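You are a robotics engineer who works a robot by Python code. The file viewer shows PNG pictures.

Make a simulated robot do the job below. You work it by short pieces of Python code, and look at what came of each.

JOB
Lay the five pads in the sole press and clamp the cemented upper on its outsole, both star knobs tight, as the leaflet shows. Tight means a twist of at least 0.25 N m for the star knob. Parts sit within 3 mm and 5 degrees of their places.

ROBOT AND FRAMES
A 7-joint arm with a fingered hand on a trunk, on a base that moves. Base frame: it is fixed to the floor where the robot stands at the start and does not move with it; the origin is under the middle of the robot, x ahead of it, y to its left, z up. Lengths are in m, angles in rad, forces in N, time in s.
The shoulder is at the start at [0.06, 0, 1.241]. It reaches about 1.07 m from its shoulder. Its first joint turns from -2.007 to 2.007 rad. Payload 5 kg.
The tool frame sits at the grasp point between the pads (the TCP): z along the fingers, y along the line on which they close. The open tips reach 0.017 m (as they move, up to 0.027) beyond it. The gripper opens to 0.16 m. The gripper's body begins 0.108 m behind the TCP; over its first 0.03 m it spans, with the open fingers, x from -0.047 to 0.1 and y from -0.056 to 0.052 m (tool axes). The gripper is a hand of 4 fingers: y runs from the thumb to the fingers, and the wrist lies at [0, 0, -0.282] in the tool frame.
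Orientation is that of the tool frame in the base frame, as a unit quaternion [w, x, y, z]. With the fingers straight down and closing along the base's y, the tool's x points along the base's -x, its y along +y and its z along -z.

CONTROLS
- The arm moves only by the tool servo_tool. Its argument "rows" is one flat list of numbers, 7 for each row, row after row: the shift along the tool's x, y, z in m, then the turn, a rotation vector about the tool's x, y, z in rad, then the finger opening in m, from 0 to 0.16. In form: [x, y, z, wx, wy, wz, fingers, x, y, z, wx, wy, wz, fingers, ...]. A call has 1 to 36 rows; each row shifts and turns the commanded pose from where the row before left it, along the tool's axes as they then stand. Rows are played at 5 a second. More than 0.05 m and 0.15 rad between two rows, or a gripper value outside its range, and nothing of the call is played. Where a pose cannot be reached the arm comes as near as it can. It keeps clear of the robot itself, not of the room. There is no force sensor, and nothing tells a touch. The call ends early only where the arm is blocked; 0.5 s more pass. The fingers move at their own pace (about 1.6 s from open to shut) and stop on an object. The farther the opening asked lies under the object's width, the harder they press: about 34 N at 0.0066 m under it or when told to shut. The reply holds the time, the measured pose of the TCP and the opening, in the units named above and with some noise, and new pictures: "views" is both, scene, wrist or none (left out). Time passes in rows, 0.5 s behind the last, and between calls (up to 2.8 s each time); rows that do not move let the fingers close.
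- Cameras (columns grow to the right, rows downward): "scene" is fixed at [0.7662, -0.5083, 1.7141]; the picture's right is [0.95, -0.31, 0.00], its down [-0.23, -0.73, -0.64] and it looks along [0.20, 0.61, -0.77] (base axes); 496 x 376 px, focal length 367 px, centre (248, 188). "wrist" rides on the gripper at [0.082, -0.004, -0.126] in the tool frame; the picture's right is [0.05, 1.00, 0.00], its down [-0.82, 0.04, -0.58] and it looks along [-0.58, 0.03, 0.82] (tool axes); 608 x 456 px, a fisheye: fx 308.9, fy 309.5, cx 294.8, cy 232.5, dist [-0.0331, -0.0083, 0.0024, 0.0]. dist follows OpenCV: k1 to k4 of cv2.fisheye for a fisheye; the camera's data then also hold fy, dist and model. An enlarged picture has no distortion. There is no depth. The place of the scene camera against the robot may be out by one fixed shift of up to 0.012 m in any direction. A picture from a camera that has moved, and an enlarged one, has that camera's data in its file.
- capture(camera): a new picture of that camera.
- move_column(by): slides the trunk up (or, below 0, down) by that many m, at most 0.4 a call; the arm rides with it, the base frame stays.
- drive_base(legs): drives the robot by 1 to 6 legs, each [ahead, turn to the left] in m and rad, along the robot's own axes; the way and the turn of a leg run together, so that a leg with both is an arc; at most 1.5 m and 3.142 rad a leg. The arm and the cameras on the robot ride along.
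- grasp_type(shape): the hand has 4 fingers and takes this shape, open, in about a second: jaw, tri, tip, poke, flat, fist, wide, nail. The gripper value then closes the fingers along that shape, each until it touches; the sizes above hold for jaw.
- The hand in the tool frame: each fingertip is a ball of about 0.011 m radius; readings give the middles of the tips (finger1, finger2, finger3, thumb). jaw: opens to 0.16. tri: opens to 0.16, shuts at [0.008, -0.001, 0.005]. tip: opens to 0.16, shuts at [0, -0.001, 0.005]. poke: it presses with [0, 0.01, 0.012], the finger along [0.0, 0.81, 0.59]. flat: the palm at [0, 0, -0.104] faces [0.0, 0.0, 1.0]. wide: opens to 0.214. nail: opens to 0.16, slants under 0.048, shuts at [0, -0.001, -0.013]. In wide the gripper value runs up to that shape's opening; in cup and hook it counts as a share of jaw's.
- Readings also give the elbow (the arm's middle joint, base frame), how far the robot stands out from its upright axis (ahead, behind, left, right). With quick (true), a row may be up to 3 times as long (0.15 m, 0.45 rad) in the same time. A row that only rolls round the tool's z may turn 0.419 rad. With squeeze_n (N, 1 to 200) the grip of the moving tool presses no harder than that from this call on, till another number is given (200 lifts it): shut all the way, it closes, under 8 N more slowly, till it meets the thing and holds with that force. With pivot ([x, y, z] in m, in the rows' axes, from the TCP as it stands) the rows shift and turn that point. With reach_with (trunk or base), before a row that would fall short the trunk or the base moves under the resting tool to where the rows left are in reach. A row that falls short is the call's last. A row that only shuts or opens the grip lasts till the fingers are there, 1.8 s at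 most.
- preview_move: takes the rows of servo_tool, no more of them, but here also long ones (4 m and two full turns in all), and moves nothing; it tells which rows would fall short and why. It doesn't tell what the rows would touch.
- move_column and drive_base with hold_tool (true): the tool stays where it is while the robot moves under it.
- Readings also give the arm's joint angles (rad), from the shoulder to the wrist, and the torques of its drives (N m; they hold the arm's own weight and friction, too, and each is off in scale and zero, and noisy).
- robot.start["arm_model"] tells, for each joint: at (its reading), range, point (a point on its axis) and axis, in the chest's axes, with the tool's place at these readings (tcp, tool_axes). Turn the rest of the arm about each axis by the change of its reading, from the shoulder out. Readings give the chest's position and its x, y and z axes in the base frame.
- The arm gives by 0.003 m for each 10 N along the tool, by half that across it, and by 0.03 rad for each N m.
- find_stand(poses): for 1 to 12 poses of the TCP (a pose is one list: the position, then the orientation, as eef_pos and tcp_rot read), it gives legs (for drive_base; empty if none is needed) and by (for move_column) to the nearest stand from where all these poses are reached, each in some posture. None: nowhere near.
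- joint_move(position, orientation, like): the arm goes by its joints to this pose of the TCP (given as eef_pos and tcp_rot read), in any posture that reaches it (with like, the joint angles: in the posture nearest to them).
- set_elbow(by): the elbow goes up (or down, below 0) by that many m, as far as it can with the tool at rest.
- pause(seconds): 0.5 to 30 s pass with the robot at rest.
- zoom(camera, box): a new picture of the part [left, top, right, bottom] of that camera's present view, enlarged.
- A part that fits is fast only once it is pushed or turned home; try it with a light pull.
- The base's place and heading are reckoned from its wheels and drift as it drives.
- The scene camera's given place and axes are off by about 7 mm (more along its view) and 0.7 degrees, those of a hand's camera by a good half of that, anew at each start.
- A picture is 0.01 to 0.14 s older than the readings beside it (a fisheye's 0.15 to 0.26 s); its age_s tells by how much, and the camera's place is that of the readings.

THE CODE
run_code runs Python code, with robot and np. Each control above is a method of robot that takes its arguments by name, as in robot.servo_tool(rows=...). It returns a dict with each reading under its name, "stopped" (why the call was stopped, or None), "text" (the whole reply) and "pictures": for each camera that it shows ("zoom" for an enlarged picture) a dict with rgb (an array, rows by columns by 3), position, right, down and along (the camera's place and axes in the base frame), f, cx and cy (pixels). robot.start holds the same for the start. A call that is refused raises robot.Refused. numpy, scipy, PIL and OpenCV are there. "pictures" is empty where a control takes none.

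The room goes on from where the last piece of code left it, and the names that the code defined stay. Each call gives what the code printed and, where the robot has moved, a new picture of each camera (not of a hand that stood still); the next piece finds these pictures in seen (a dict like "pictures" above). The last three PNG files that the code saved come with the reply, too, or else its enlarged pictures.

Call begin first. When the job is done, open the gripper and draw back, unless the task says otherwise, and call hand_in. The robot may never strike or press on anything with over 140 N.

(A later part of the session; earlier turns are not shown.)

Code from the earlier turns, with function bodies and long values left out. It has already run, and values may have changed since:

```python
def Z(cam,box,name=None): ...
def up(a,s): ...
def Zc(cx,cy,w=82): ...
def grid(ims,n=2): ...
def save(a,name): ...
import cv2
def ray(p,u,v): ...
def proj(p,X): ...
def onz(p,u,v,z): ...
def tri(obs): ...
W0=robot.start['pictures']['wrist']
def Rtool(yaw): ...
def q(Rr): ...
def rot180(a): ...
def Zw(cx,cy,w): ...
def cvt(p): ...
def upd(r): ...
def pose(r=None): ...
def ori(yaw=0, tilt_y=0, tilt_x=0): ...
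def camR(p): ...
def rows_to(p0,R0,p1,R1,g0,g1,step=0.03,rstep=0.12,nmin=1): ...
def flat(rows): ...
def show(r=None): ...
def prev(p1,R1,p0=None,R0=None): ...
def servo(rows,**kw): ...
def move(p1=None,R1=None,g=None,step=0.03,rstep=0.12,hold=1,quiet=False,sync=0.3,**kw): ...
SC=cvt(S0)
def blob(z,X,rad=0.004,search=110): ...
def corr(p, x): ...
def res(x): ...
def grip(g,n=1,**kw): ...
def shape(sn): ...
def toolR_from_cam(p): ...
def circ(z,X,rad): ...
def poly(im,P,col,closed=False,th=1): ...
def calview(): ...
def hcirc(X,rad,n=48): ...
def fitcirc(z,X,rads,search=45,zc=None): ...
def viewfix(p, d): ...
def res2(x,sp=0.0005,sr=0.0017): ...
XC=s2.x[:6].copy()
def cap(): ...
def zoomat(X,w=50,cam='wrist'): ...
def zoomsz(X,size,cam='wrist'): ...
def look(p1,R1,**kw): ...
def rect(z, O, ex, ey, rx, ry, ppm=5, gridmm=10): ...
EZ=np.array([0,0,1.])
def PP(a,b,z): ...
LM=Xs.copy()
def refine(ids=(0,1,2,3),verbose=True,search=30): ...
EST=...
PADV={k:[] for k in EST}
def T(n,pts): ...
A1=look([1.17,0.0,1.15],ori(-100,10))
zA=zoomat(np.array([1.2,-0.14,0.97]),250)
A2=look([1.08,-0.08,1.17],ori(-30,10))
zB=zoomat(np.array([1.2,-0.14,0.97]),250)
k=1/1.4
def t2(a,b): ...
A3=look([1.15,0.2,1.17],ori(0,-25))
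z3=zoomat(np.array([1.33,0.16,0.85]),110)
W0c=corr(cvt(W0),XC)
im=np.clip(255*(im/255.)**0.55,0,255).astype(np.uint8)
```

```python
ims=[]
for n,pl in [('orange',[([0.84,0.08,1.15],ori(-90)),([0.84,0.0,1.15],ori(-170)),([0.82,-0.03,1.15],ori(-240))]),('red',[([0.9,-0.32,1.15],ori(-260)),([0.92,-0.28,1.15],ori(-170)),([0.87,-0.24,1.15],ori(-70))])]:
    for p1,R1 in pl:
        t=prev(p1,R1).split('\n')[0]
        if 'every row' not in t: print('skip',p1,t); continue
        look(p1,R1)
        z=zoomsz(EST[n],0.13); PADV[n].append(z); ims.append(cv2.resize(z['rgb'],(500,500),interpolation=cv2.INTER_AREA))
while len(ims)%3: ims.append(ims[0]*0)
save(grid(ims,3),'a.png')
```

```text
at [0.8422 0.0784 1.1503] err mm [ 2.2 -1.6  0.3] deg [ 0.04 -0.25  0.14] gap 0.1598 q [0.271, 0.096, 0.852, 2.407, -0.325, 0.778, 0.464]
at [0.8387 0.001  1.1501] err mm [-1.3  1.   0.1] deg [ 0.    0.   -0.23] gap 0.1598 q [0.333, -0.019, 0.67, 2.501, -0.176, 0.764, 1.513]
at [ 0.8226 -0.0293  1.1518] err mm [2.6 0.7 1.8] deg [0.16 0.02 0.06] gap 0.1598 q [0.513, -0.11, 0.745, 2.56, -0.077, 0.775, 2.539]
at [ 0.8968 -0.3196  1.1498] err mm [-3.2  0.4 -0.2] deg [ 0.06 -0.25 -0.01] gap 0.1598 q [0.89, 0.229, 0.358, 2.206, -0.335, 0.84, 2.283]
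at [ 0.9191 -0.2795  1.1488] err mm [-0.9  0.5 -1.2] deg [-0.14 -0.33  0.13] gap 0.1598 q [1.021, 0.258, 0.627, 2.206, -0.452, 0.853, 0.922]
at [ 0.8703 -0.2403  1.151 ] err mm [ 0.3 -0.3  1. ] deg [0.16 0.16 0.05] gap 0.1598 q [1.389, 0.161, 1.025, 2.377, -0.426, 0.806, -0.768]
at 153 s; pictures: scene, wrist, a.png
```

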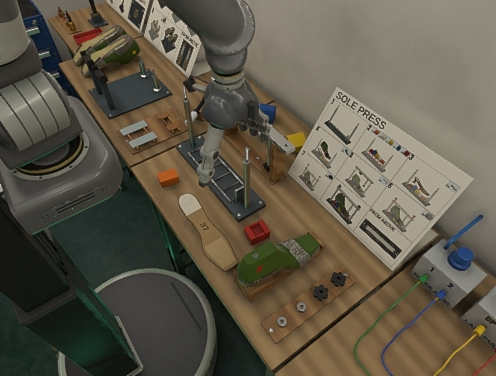

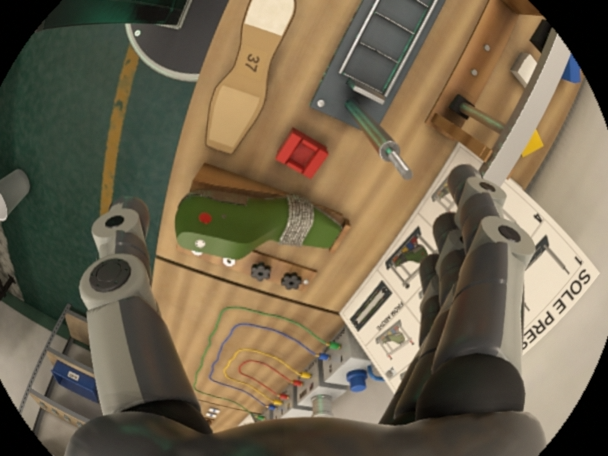

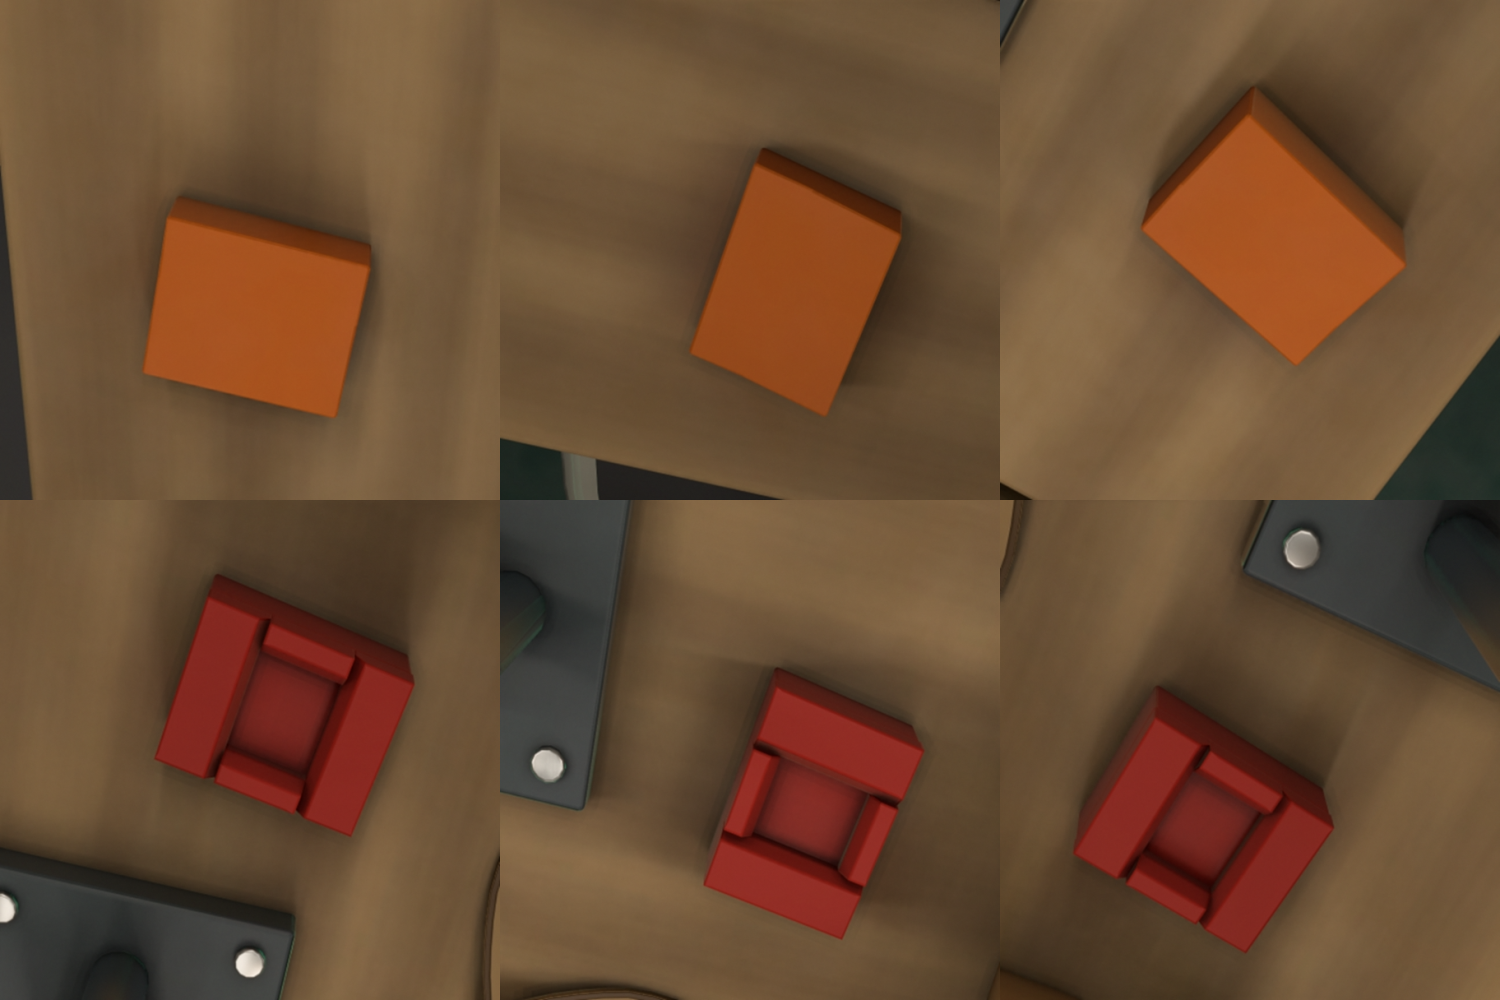

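```python
k=608/500
def T(n,pts):
    row={'orange':0,'red':1}[n]
    ob=[(PADV[n][i],(p[0]-500*i)*k,(p[1]-500*row)*k) for i,p in enumerate(pts) if p]
    X,e=tri(ob); print(n,X,(e*1000).round(1)); return X
O=[T('orange',p) for p in [[(167,217),(691,352),(1297,366)],[(371,269),(755,163),(1142,230)],[(335,418),(902,237),(1251,114)],[(143,373),(827,417),(1407,266)],[(371,244),(763,148),None],[None,(901,211),(1254,87)]]]
Rd=[T('red',p) for p in [[(209,596),(923,749),(1246,952)],[(414,683),(843,939),(1074,853)],[(352,836),(704,885),(1158,722)],[(155,758),(772,690),(1334,827)]]]
for A in (O,Rd): print([round(np.linalg.norm((A[i]-A[(i+1)%4])[:2])*1000,1) for i in range(4)],np.mean(A[:4],0))
rc=np.mean(Rd,0); ex=(Rd[0]-Rd[3]+Rd[1]-Rd[2]); ex[2]=0; ex/=np.linalg.norm(ex); print(ex)
save(np.vstack([np.hstack([rect(z,[rc[0],rc[1],h],ex,np.cross(EZ,ex),(-32,32),(-36,36),8,5) for z in PADV['red']]) for h in (rc[2],rc[2]-0.012)]),'a.png')
```

```text
orange [0.7802 0.0563 0.8733] [0.7 0.6 0.9]
orange [0.8367 0.0456 0.8745] [0.4 1.  0.7]
orange [0.8281 0.0024 0.8787] [0.4 0.8 0.8]
orange [0.7722 0.0132 0.8791] [0.5 0.5 0.8]
orange [0.8364 0.0462 0.8537] [0.1 0.1]
orange [0.8282 0.0034 0.849 ] [0.6 0.6]
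red [ 0.9306 -0.3221  0.8801] [0.4 0.5 0.1]
red [ 0.8733 -0.3136  0.8807] [0.6 0.6 0.2]
red [ 0.8803 -0.2698  0.8826] [0.5 0.7 0.4]
red [ 0.9369 -0.2778  0.8811] [1.2 1.4 0.2]
[np.float64(57.5), np.float64(44.1), np.float64(57.0), np.float64(43.8)] [0.8043 0.0294 0.8764]
[np.float64(57.9), np.float64(44.3), np.float64(57.2), np.float64(44.8)] [ 0.9053 -0.2958  0.8811]
[-0.149  -0.9888  0.    ]
at 153 s; pictures: a.png
```

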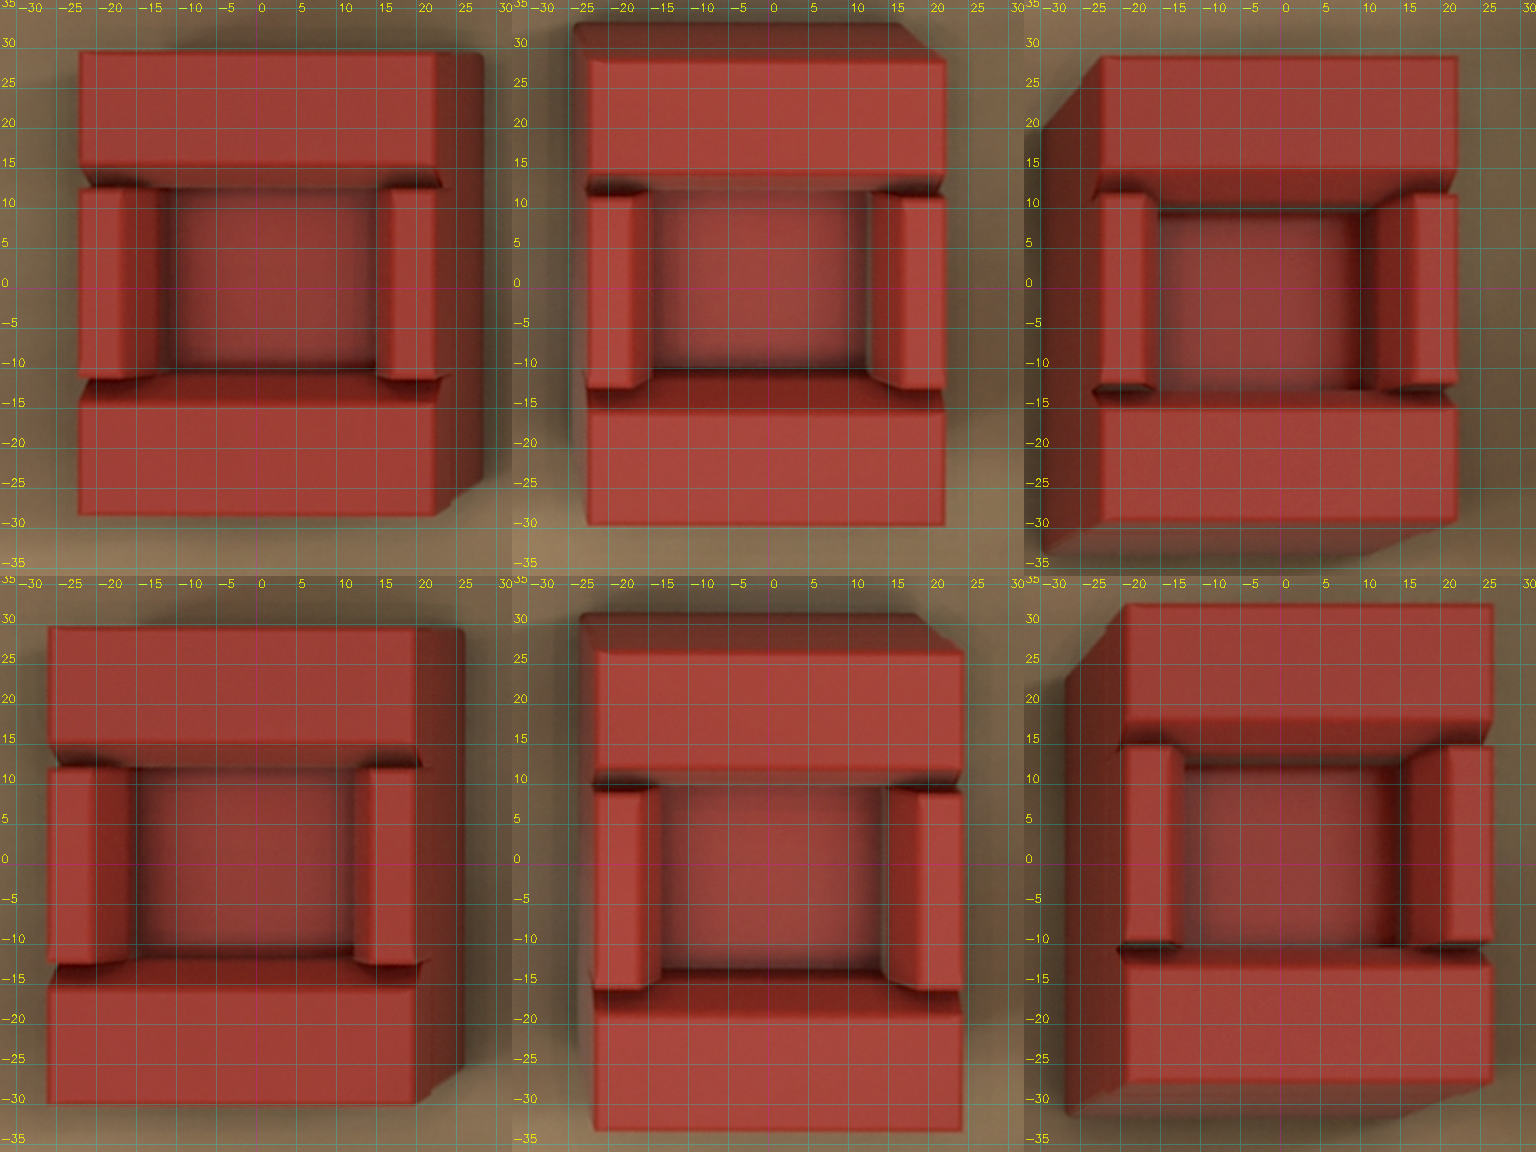

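```python
move([0.9,-0.05,1.17],ori(-90))
HV={}
for sn in ('tip','tri','jaw'):
    shape(sn)
    for g in (0.075,0.057,0.03,0.01,0.0):
        grip(g); r=upd(robot.pause(seconds=1.0))
        print(sn,g,r['finger_gap'],r['fingertips'])
        HV[sn,g]=(cap(),pose()[0],toolR_from_cam(cvt(robot.capture(camera='wrist')['pictures']['wrist'])))
    r=upd(robot.pause(seconds=3.0)); print('  later',r['fingertips'])
save(grid([HV[k]['rgb'] if 0 else HV[k][0]['rgb'] for k in [('tip',0.075),('tri',0.057),('jaw',0.057),('jaw',0.03)]]),'a.png')
shape('jaw')
```

```text
at [ 0.8999 -0.0522  1.1725] err mm [-0.1 -2.2  2.5] deg [-0.12 -0.23  0.07] gap 0.1598 q [0.946, 0.103, 1.127, 2.351, -0.37, 0.873, 0.049]
tip 0.075 0.0756 [[0.0299, 0.1251, -0.0151], [-0.0001, 0.0487, 0.0062], [-0.0303, 0.1219, -0.0132], [0.0001, -0.0506, 0.0043]]
tip 0.057 0.0565 [[0.0302, 0.1227, -0.0131], [0.0005, 0.0395, 0.0066], [-0.0295, 0.1237, -0.014], [0.0007, -0.0416, 0.0034]]
tip 0.03 0.0293 [[0.0302, 0.1231, -0.013], [0.0001, 0.0252, 0.0075], [-0.0298, 0.1207, -0.0106], [-0.0002, -0.0264, 0.0038]]
tip 0.01 0.0102 [[0.0305, 0.1223, -0.0125], [-0.0003, 0.0147, 0.006], [-0.0299, 0.123, -0.0132], [0.0001, -0.0177, 0.0042]]
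tip 0.0 0.0001 [[0.0295, 0.1035, 0.0024], [0.0002, 0.0053, 0.0059], [-0.0298, 0.1016, 0.0021], [0.0005, -0.0104, 0.0038]]
  later [[0.0302, 0.1024, 0.0026], [0.0002, 0.0053, 0.0059], [-0.0309, 0.0942, 0.0034], [0.0005, -0.0104, 0.0038]]
tri 0.075 0.0751 [[0.0298, 0.0481, 0.0066], [0.0001, 0.0483, 0.006], [-0.0302, 0.1219, -0.0114], [0.0004, -0.0497, 0.0045]]
tri 0.057 0.0563 [[0.0304, 0.0379, 0.0059], [0.0, 0.0393, 0.0057], [-0.0299, 0.1252, -0.0148], [-0.0001, -0.04, 0.0042]]
tri 0.03 0.0293 [[0.0303, 0.025, 0.0064], [-0.0001, 0.0254, 0.0065], [-0.0299, 0.1224, -0.012], [0.0003, -0.0282, 0.0044]]
tri 0.01 0.0109 [[0.0301, 0.0164, 0.0059], [-0.0001, 0.0153, 0.0068], [-0.0303, 0.1191, -0.0099], [0.0005, -0.0169, 0.0044]]
tri 0.0 0.0 [[0.0299, -0.0142, -0.0045], [-0.0002, 0.0098, 0.0068], [-0.0298, 0.0988, 0.0023], [0.0, -0.0059, 0.0024]]
  later [[0.0301, -0.0124, -0.003], [-0.0002, 0.0098, 0.0068], [-0.0298, 0.0988, 0.0023], [0.0, -0.0059, 0.0024]]
jaw 0.075 0.0742 [[0.0298, 0.0484, 0.0053], [0.0, 0.0483, 0.0057], [-0.0307, 0.048, 0.0058], [0.0003, -0.0497, 0.0042]]
jaw 0.057 0.0562 [[0.03, 0.039, 0.0064], [0.0003, 0.0394, 0.007], [-0.0308, 0.0384, 0.0061], [0.0, -0.0406, 0.0043]]
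jaw 0.03 0.0294 [[0.0299, 0.0254, 0.0069], [0.0001, 0.0251, 0.007], [-0.0306, 0.0258, 0.0076], [0.0004, -0.0277, 0.0042]]
jaw 0.01 0.0096 [[0.0296, 0.0151, 0.0059], [0.0001, 0.0148, 0.0062], [-0.0304, 0.0149, 0.0063], [-0.0001, -0.017, 0.0044]]
jaw 0.0 0.0 [[0.0299, -0.005, 0.0008], [0.0004, 0.0142, 0.0088], [-0.0299, -0.0047, 0.0017], [0.0003, -0.0033, 0.0007]]
  later [[0.0298, -0.001, 0.0041], [0.0001, 0.0125, 0.0078], [-0.0306, -0.0013, 0.0033], [-0.0001, -0.004, 0.0029]]
at 208 s; pictures: scene, wrist, a.png
```

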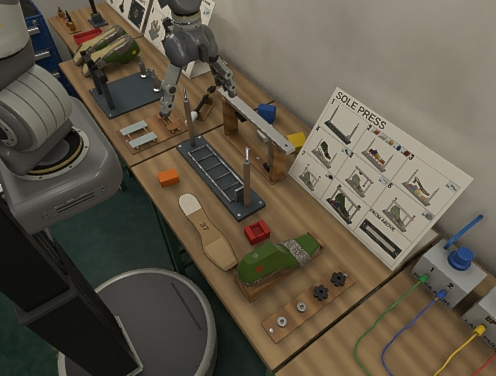

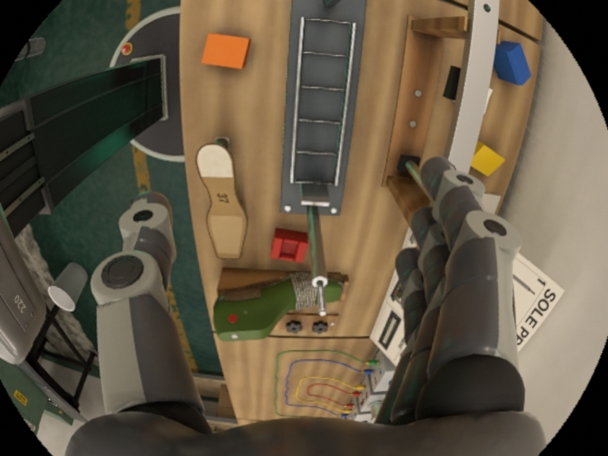

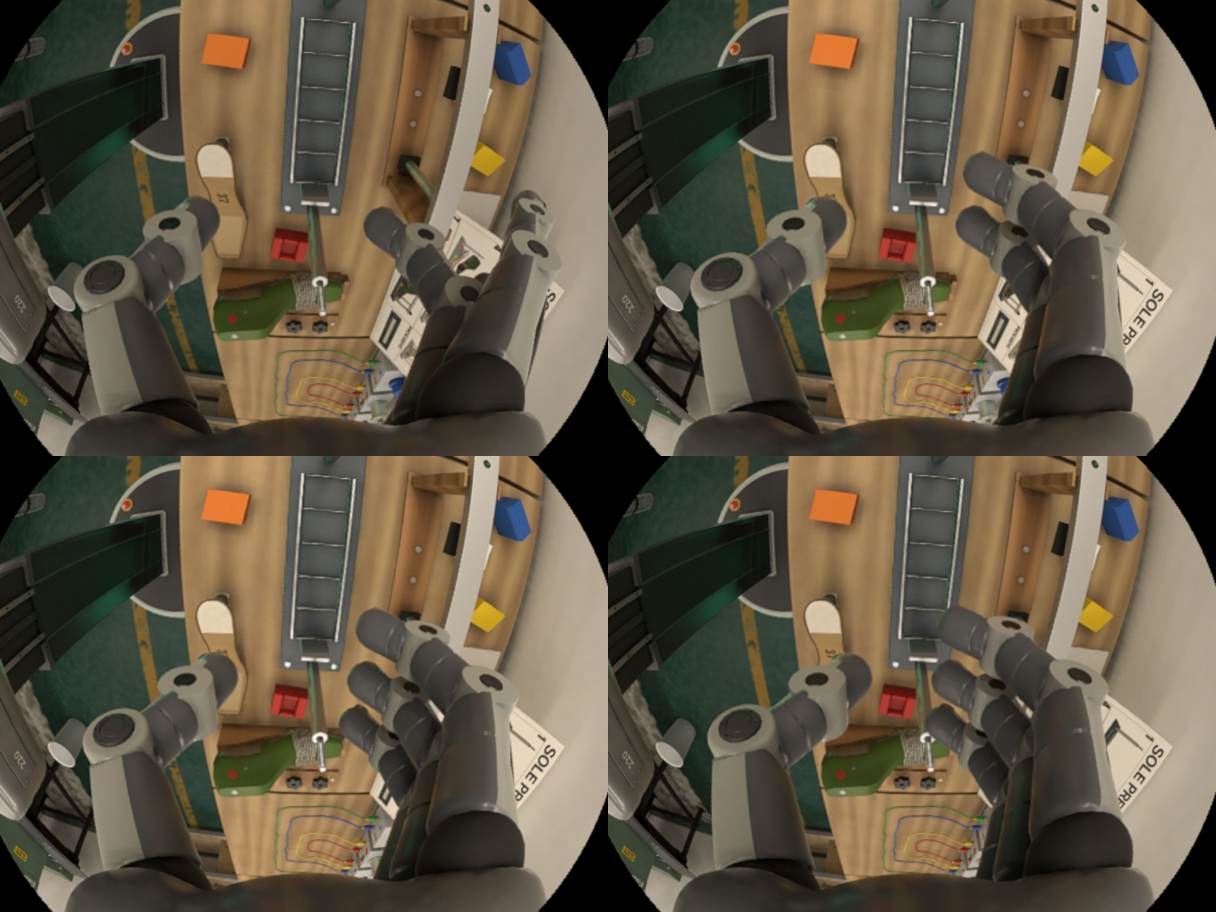

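```python
def intool(key,u,v,x):
    p,tp,Rt=HV[key]; o,d=ray(p,u,v); o=Rt.inv().apply(o-tp); d=Rt.inv().apply(d)
    return o+d*(x-o[0])/d[0]
for key,pts in [(('tip',0.075),[('tPIP',112,273,.0165),('tDIP',172,222,.0145),('f2DIP',426,234,.012),('f2PIP',468,294,.013),('f1DIP',533,209,.042),('f1PIP',535,247,.043)]),
   (('jaw',0.057),[('tPIP',117,268,.0165),('tDIP',184,223,.0145),('f1DIP',428,173,.042),('f1PIP',490,226,.043),('f2DIP',410,231,.012)]),
   (('jaw',0.03),[('tPIP',131,267,.0165),('tDIP',207,223,.0145),('f1DIP',402,168,.042),('f1PIP',474,221,.043),('f2DIP',387,228,.012)])]:
    for n,u,v,x in pts: print(key,n,intool(key,u,v,x))
for n,u,v,x in [('tPIP',110,273,.0165),('tDIP',116,221,.0145),('f1DIP',487,186,.042),('f1PIP',509,233,.043),('tbase',160,440,0.0165),('f1base',465,385,0.03)]: print('open',n,intool(('jaw',0.03),u,v,x))
move([0.86,-0.05,1.2],ori(-180)); grip(0.06); robot.pause(seconds=1)
z=zoomsz(pose()[0]+[0,0,0.1],0.4,'scene'); save(up(z['rgb'],2),'a.png')
```

```text
('tip', 0.075) tPIP [ 0.0165 -0.0687 -0.0553]
('tip', 0.075) tDIP [ 0.0145 -0.056  -0.0173]
('tip', 0.075) f2DIP [ 0.012   0.0631 -0.0146]
('tip', 0.075) f2PIP [ 0.013   0.0675 -0.0561]
('tip', 0.075) f1DIP [ 0.042   0.1067 -0.034 ]
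('tip', 0.075) f1PIP [ 0.043   0.0809 -0.0645]
('jaw', 0.057) tPIP [ 0.0165 -0.0678 -0.0524]
('jaw', 0.057) tDIP [ 0.0145 -0.0499 -0.0177]
('jaw', 0.057) f1DIP [ 0.042   0.0568 -0.0109]
('jaw', 0.057) f1PIP [ 0.043   0.065  -0.0532]
('jaw', 0.057) f2DIP [ 0.012   0.055  -0.0127]
('jaw', 0.03) tPIP [ 0.0165 -0.0619 -0.051 ]
('jaw', 0.03) tDIP [ 0.0145 -0.0392 -0.017 ]
('jaw', 0.03) f1DIP [ 0.042   0.0448 -0.0086]
('jaw', 0.03) f1PIP [ 0.043   0.059  -0.0507]
('jaw', 0.03) f2DIP [ 0.012   0.0434 -0.0111]
open tPIP [ 0.0165 -0.0696 -0.0554]
open tDIP [ 0.0145 -0.0866 -0.0182]
open f1DIP [ 0.042   0.0876 -0.0166]
open f1PIP [ 0.043   0.0722 -0.0568]
open tbase [ 0.0165 -0.0327 -0.1112]
open f1base [ 0.03    0.0381 -0.102 ]
at [ 0.8605 -0.0513  1.1985] err mm [ 0.5 -1.3 -1.5] deg [-0.04 -0.23 -0.17] gap 0.1602 q [0.904, -0.202, 0.995, 2.426, -0.03, 0.976, 1.234]
at 215 s; pictures: scene, wrist, a.png
```

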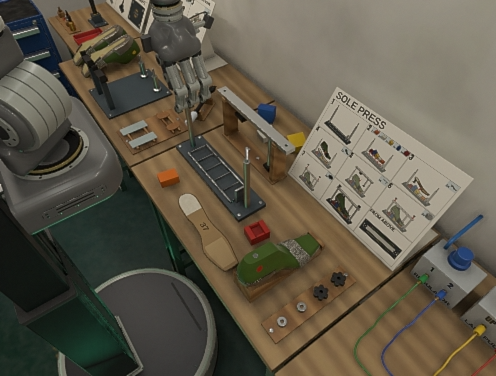

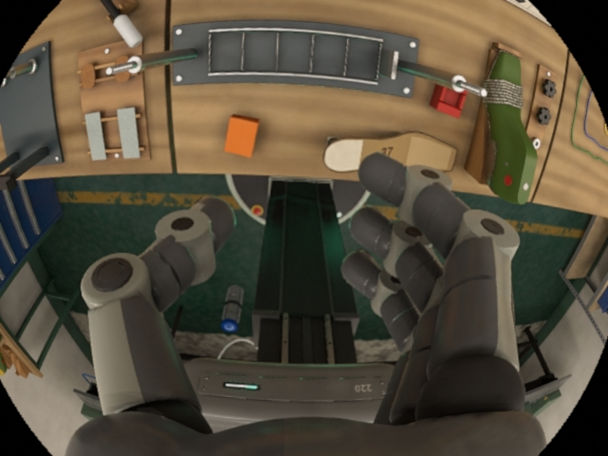

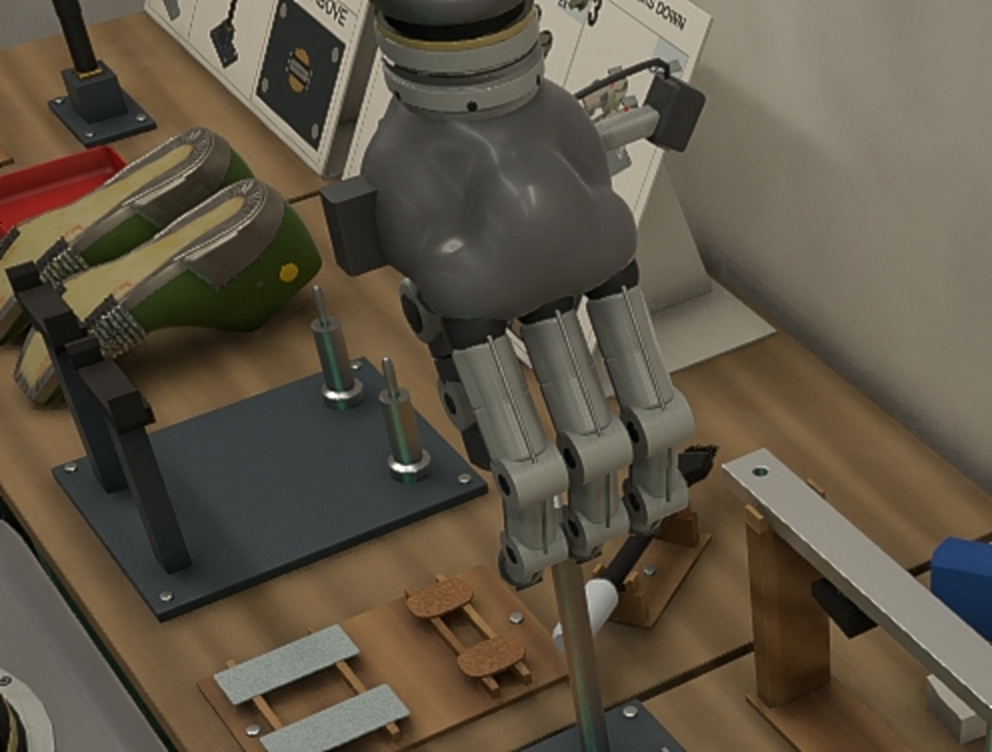

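```python
grip(0.16)
LV=[];SV=[]
for p1,R1 in [([0.86,-0.22,1.15],ori(-90)),([0.88,-0.40,1.15],ori(-180)),([0.95,-0.40,1.15],ori(-180,15)),([0.88,-0.50,1.15],ori(-270,0)),([0.86,-0.40,1.15],ori(-270,15))]:
    t=prev(p1,R1).split('\n')[0]
    if 'every row' not in t: print('skip',p1,t); continue
    look(p1,R1)
    LV.append(zoomsz([0.88,-0.40,0.93],0.30)); SV.append(zoomsz([0.79,-0.2,0.87],0.30))
save(grid([z['rgb'] for z in LV]+[LV[0]['rgb']*0]*(6-len(LV)),3),'a.png')
save(grid([z['rgb'] for z in SV]+[LV[0]['rgb']*0]*(6-len(LV)),3),'b.png')
```

```text
at [ 0.8593 -0.2185  1.1509] err mm [-0.7  1.5  0.9] deg [ 0.28  0.2  -0.18] gap 0.1596 q [0.946, 0.054, 0.59, 2.426, -0.246, 0.784, -0.531]
at [ 0.8784 -0.4     1.1508] err mm [-1.6 -0.   0.8] deg [ 0.15  0.21 -0.05] gap 0.1596 q [0.965, 0.298, 0.26, 2.094, -0.344, 0.892, 0.693]
at [ 0.95   -0.4015  1.1508] err mm [ 0.  -1.5  0.8] deg [-0.28  0.26  0.3 ] gap 0.1596 q [1.086, 0.325, 0.394, 2.107, -0.075, 0.627, 0.607]
at [ 0.8795 -0.4997  1.1495] err mm [-0.5  0.3 -0.5] deg [-0.05 -0.32 -0.43] gap 0.1596 q [0.784, 0.436, -0.115, 1.873, -0.188, 0.97, 1.951]
at [ 0.8604 -0.4001  1.1496] err mm [ 0.4 -0.1 -0.4] deg [-0.02 -0.28 -0.15] gap 0.1596 q [0.401, 0.185, -0.241, 2.29, -0.483, 0.618, 2.613]
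at 231 s; pictures: scene, wrist, a.png, b.png
```

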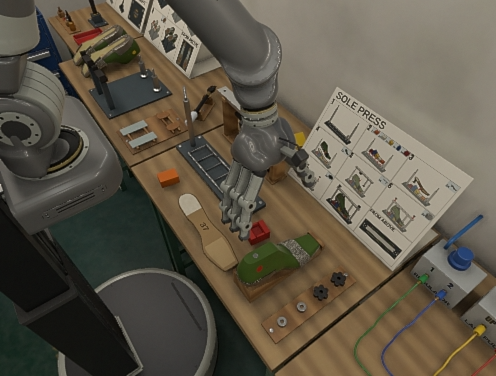

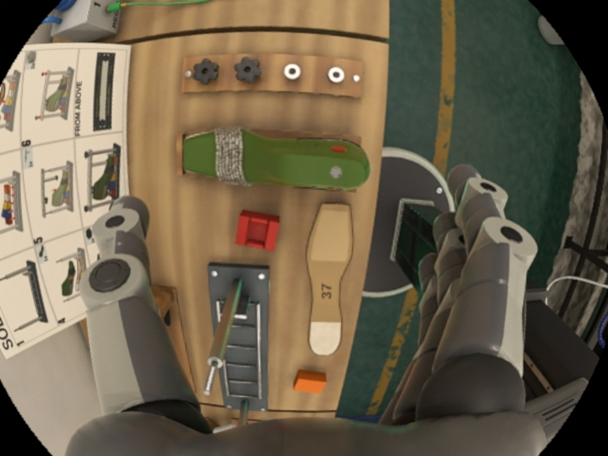

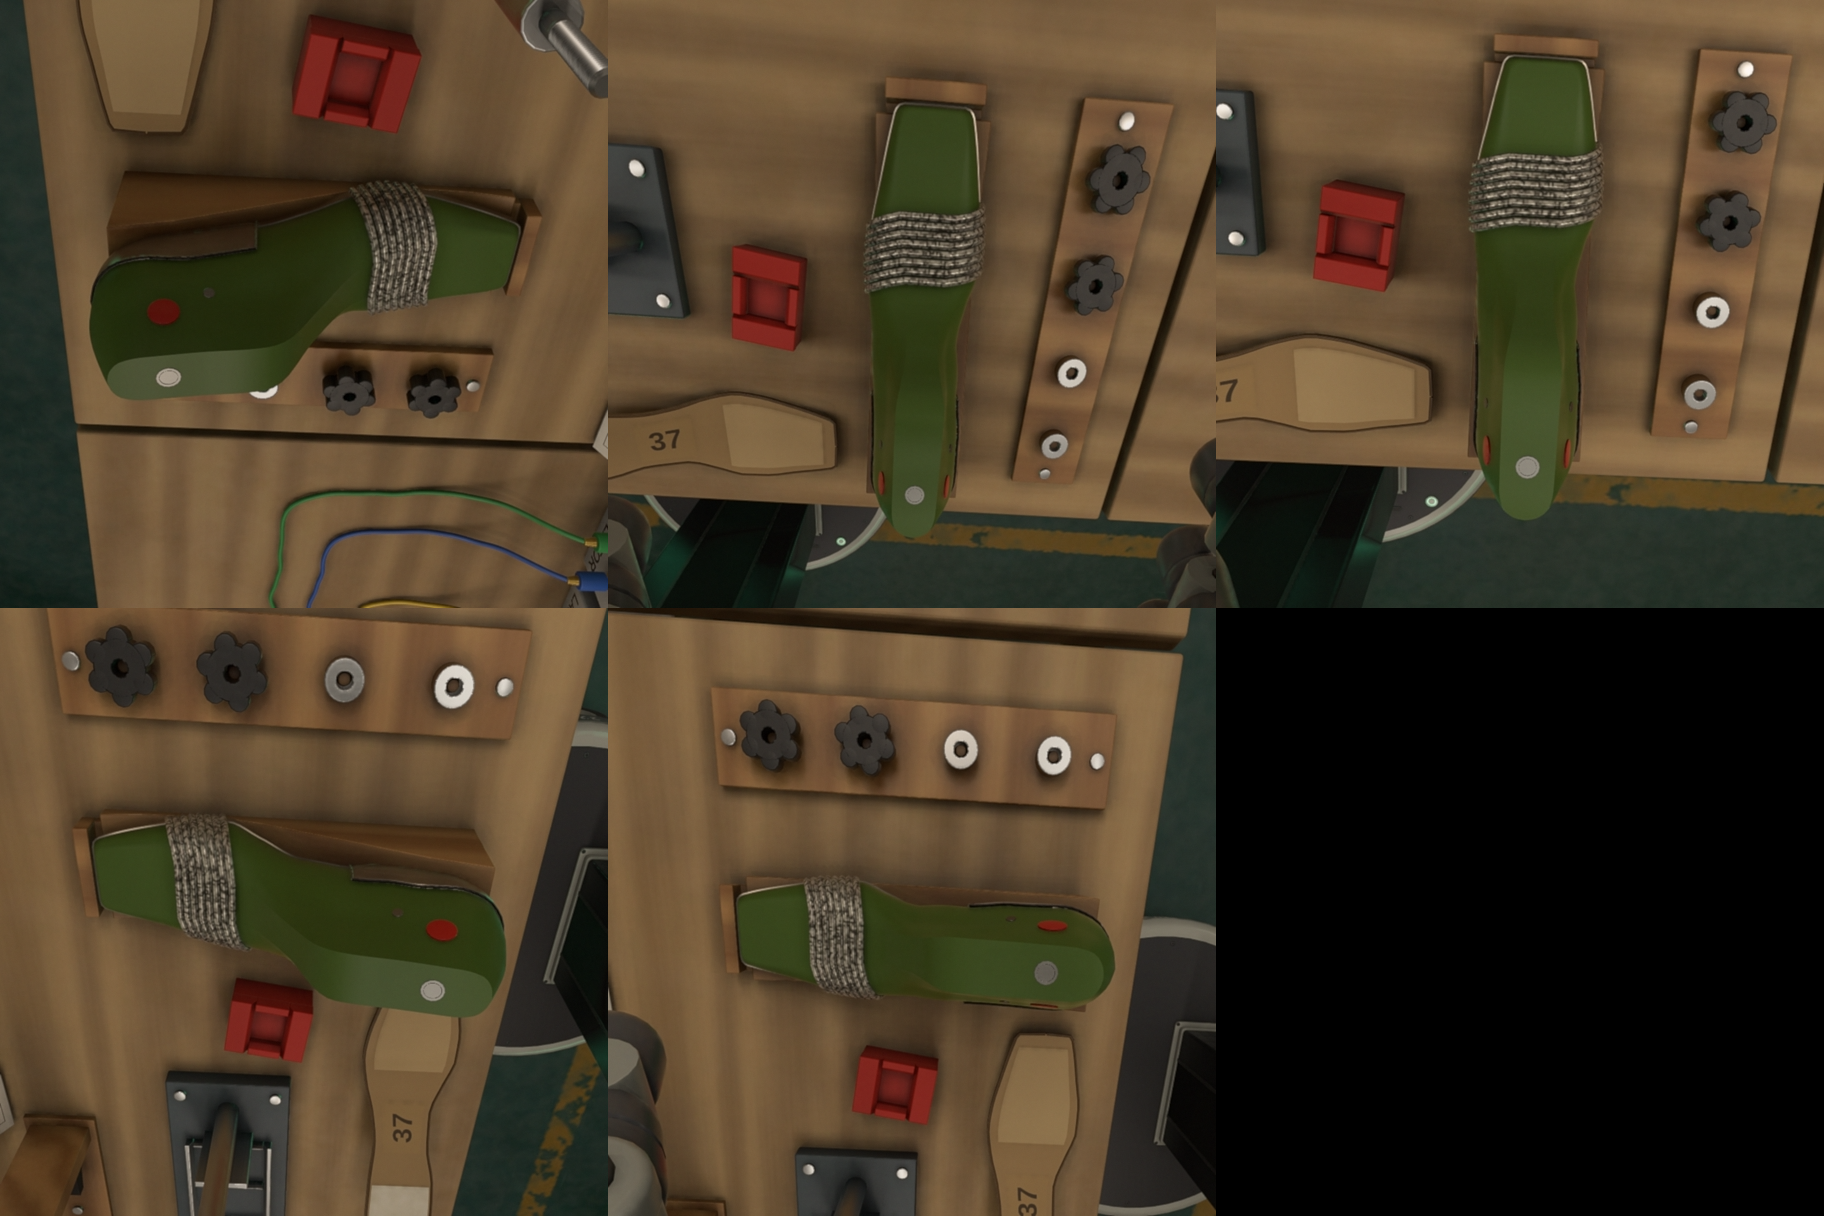

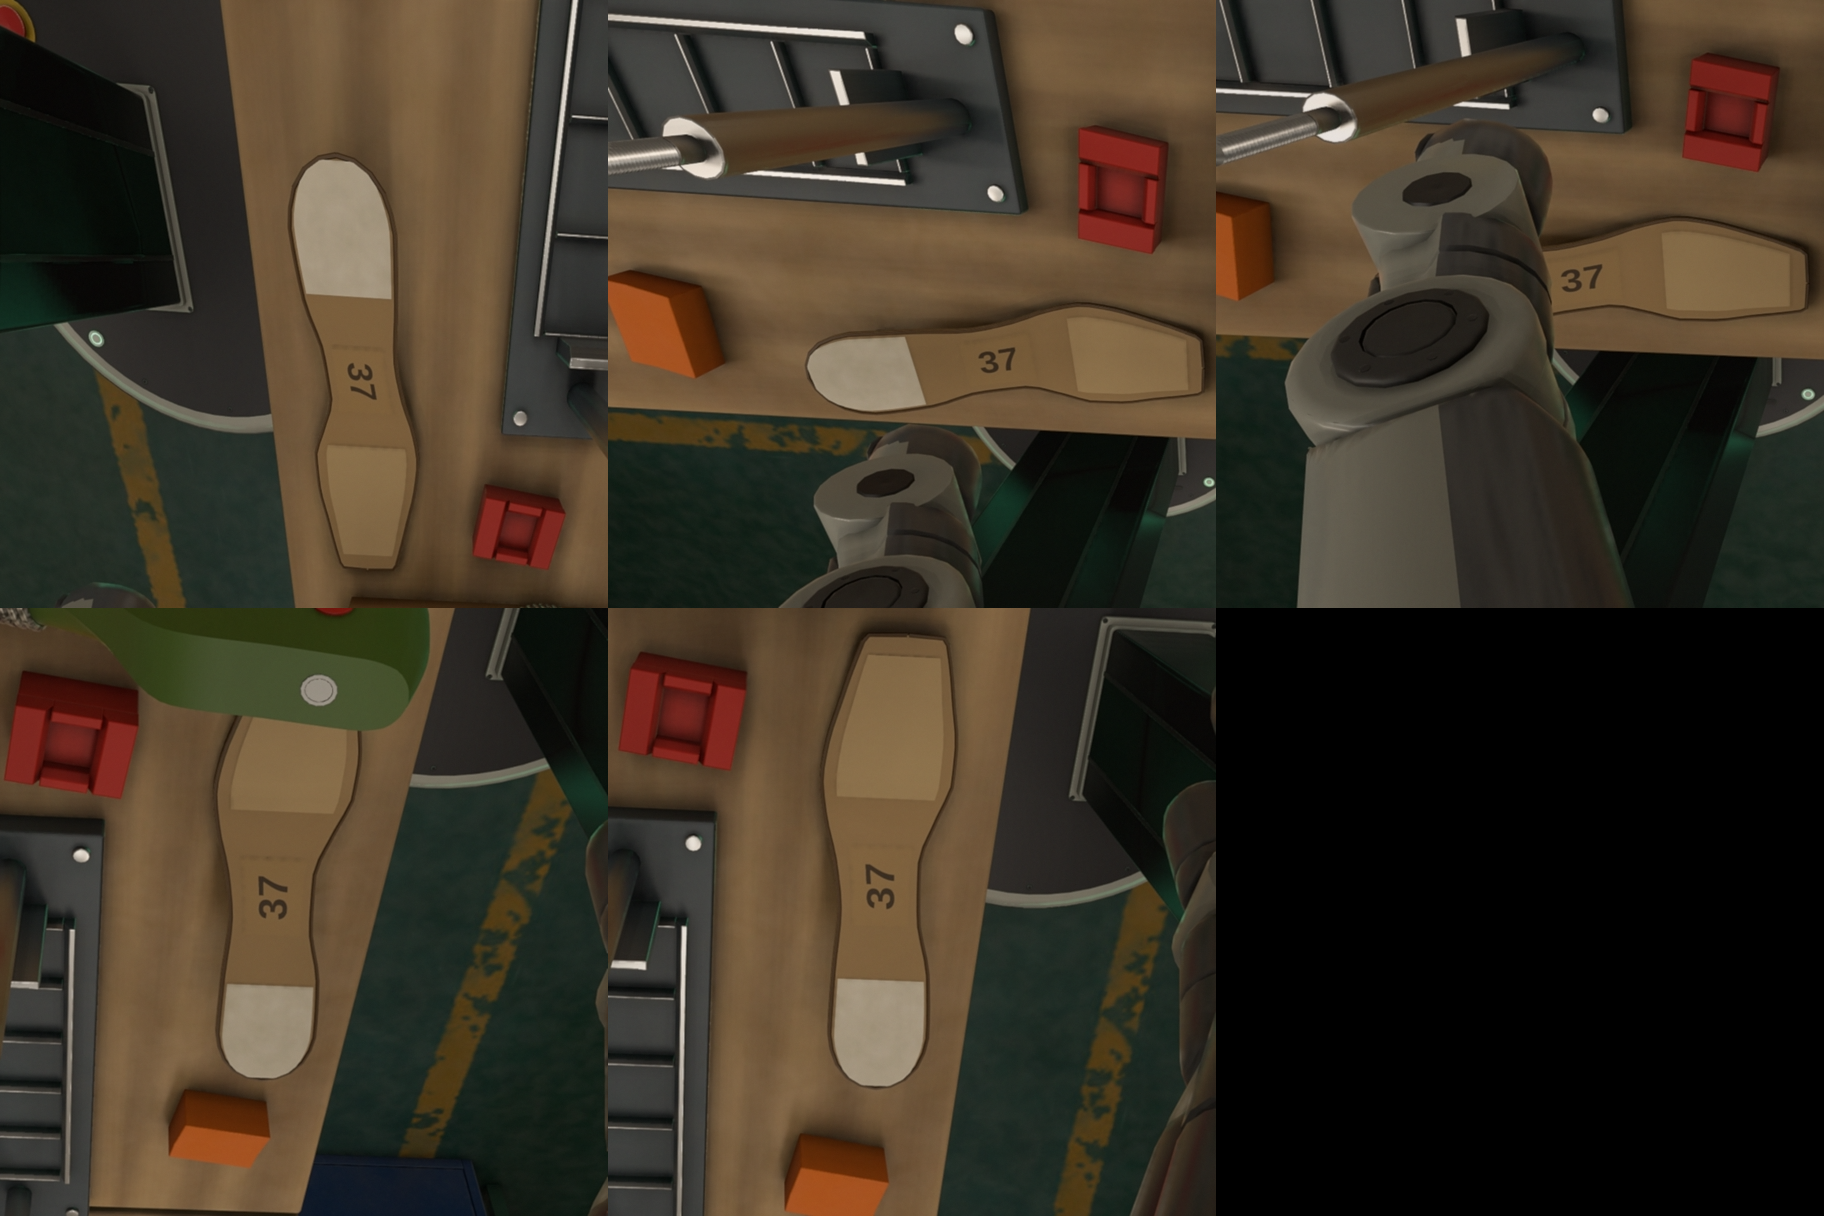

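```python
def TG(V,name,pts,n=3,S=608):
    ob=[(V[i],p[0]-S*(i%n),p[1]-S*(i//n)) for i,p in enumerate(pts) if p]
    X,e=tri(ob); print(name,X,(e*1000).round(1)); return X
Lplug=TG(LV,'plug',[(168,377),(914,495),(1527,467),(432,991),(1046,972)])
LdotL=TG(LV,'dot+v',[(163,311),(882,483),(1486,450),None,None])
LdotR=TG(LV,'dot-v',[None,(947,486),(1568,452),(442,930),(1052,925)])
TG(LV,'toe+v',[(519,226),(897,104),(1505,57),(100,897),(741,955)])
TG(LV,'toe-v',[None,(972,108),(1586,61),(94,843),(739,897)])
TG(LV,'topback',[(108,378),(914,537),(1526,520),(492,990),(1103,972)])
TG(LV,'topfront',[(278,362),(925,335),(1530,322),(308,975),(930,965)])
K2=TG(LV,'knob far',[(434,400),(1120,180),(1744,123),(120,668),(768,736)])
K1=TG(LV,'knob near',[(349,397),(1096,286),(1730,222),(232,674),(865,741)])
SP2=TG(LV,'sp far',[None,(1072,373),(1712,312),(344,680),(961,749)])
SP1=TG(LV,'sp near',[None,(1054,446),(1700,394),(454,687),(1054,755)])
TG(LV,'tray screw',[(473,386),(1127,121),(1746,69),(71,661),(728,737)])
TG(LV,'tray screw',[None,(1045,474),(1691,427),(505,687),(1097,761)])
print('sole')
Sa=TG(SV,'white +u',[(391,299),(905,337),None,(227,983),(837,978)])
Sb=TG(SV,'white -u',[(306,294),(925,404),None,(312,987),(924,982)])
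Sc=TG(SV,'fill +u',[(405,448),(1068,319),(1663,233),(232,808),(837,795)])
Sd=TG(SV,'fill -u',[(328,446),(1078,391),(1669,307),(334,814),(934,801)])
Se=TG(SV,'fill toe +u',[(392,556),(1184,342),(1788,253),None,(870,654)])
Sf=TG(SV,'fill toe -u',[(343,555),(1187,391),(1790,306),None,(941,658)])
Sg=TG(SV,'toe mid',[(369,570),(1204,366),(1808,281),None,(907,634)])
Sh=TG(SV,'heel back',[(334,154),(807,371),None,(264,1079),(877,1088)])
Si=TG(SV,'37',[(362,382),(998,360),(1582,279),(273,898),(880,887)])
```

```text
plug [ 0.8164 -0.4049  0.9919] [1.1 0.6 0.7 0.4 0.7]
dot+v [ 0.8115 -0.3832  0.9679] [0.8 1.  1.1]
dot-v [ 0.8123 -0.4273  0.9684] [0.7 0.5 0.8 0.1]
toe+v [ 1.0153 -0.3859  0.8685] [1.4 2.4 3.9 2.7 3.2]
toe-v [ 1.0137 -0.4284  0.8753] [0.6 0.7 0.8 0.7]
topback [ 0.7866 -0.4066  0.9929] [0.2 0.5 1.8 0.7 1. ]
topfront [ 0.8838 -0.4041  0.9717] [15.7 22.6  4.2  6.9  6.2]
knob far [ 0.9852 -0.5255  0.8775] [1.4 0.3 0.9 0.6 1. ]
knob near [ 0.926  -0.5259  0.877 ] [1.3 0.5 0.8 0.2 0.2]
sp far [ 0.8658 -0.5251  0.8706] [0.3 1.1 0.2 0.6]
sp near [ 0.8058 -0.5248  0.8703] [0.2 0.5 0.2 0.8]
tray screw [ 1.0153 -0.5259  0.8625] [1.  0.2 0.4 0.3 0.9]
tray screw [ 0.7759 -0.5247  0.8617] [0.5 0.9 0.3 0.5]
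sole
white +u [ 0.8172 -0.1544  0.8979] [1.  1.  0.3 1. ]
white -u [ 0.7701 -0.154   0.8985] [1.1 0.7 0.6 0.5]
fill +u [ 0.8211 -0.2457  0.8585] [0.7 1.4 0.4 0.5 0.8]
fill -u [ 0.7678 -0.2459  0.8604] [1.  0.8 1.2 0.7 0.9]
fill toe +u [ 0.8106 -0.3269  0.8607] [0.7 0.7 1.8 0.9]
fill toe -u [ 0.7732 -0.3274  0.8619] [1.2 0.  1.1 0.4]
toe mid [ 0.7925 -0.3396  0.8615] [0.8 1.  1.  0.1]
heel back [ 0.7932 -0.0948  0.9137] [1.8 4.  1.9 1. ]
37 [ 0.796  -0.2005  0.8785] [0.9 1.2 0.9 0.2 0.5]
at 231 s; pictures: none, as the robot has not moved
```

```python
move([0.95,0.0,1.2],ori(-180)); move([0.95,0.2,1.2],ori(-90)); move([0.95,0.25,1.2],ori(0))
marks=[(LM[0],.0045),(LM[1],.0045),(LM[2],.0045),(LM[3],.0045),(LM[4],.0032),(LM[5],.0032),(np.array([1.0818,-0.1913,1.0135]),.0045),(np.array([1.0835,0.1199,1.0135]),.0045),(np.array([1.0153,-0.5259,0.862]),.0045),(np.array([0.7759,-0.5247,0.862]),.0045),(Lplug,0.006)]
ob=[];tl=[]
for X,rad in marks:
    z=zoomat(X,40,'scene'); ob.append(z)
    im=z['rgb'].copy(); poly(im,proj(z,hcirc(X,rad)),(0,255,0),True); tl.append(im)
tl.append(tl[0]*0); save(grid(tl,4),'a.png')
```

```text
at [0.9479 0.0013 1.1998] err mm [-2.1  1.3 -0.2] deg [ 0.1  -0.13 -0.17] gap 0.1596 q [-0.026, 0.131, 0.239, 2.161, -0.305, 0.997, 1.588]
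at [0.951  0.2003 1.2001] err mm [1.  0.3 0.1] deg [ 0.11 -0.35 -0.02] gap 0.1596 q [-0.148, 0.377, 0.6, 1.888, -0.562, 1.112, 0.559]
at [0.95   0.2502 1.2013] err mm [0.  0.2 1.3] deg [0.13 0.1  0.17] gap 0.1596 q [-0.045, 0.543, 0.88, 1.784, -0.813, 1.225, -0.817]
at 241 s; pictures: scene, wrist, a.png
```

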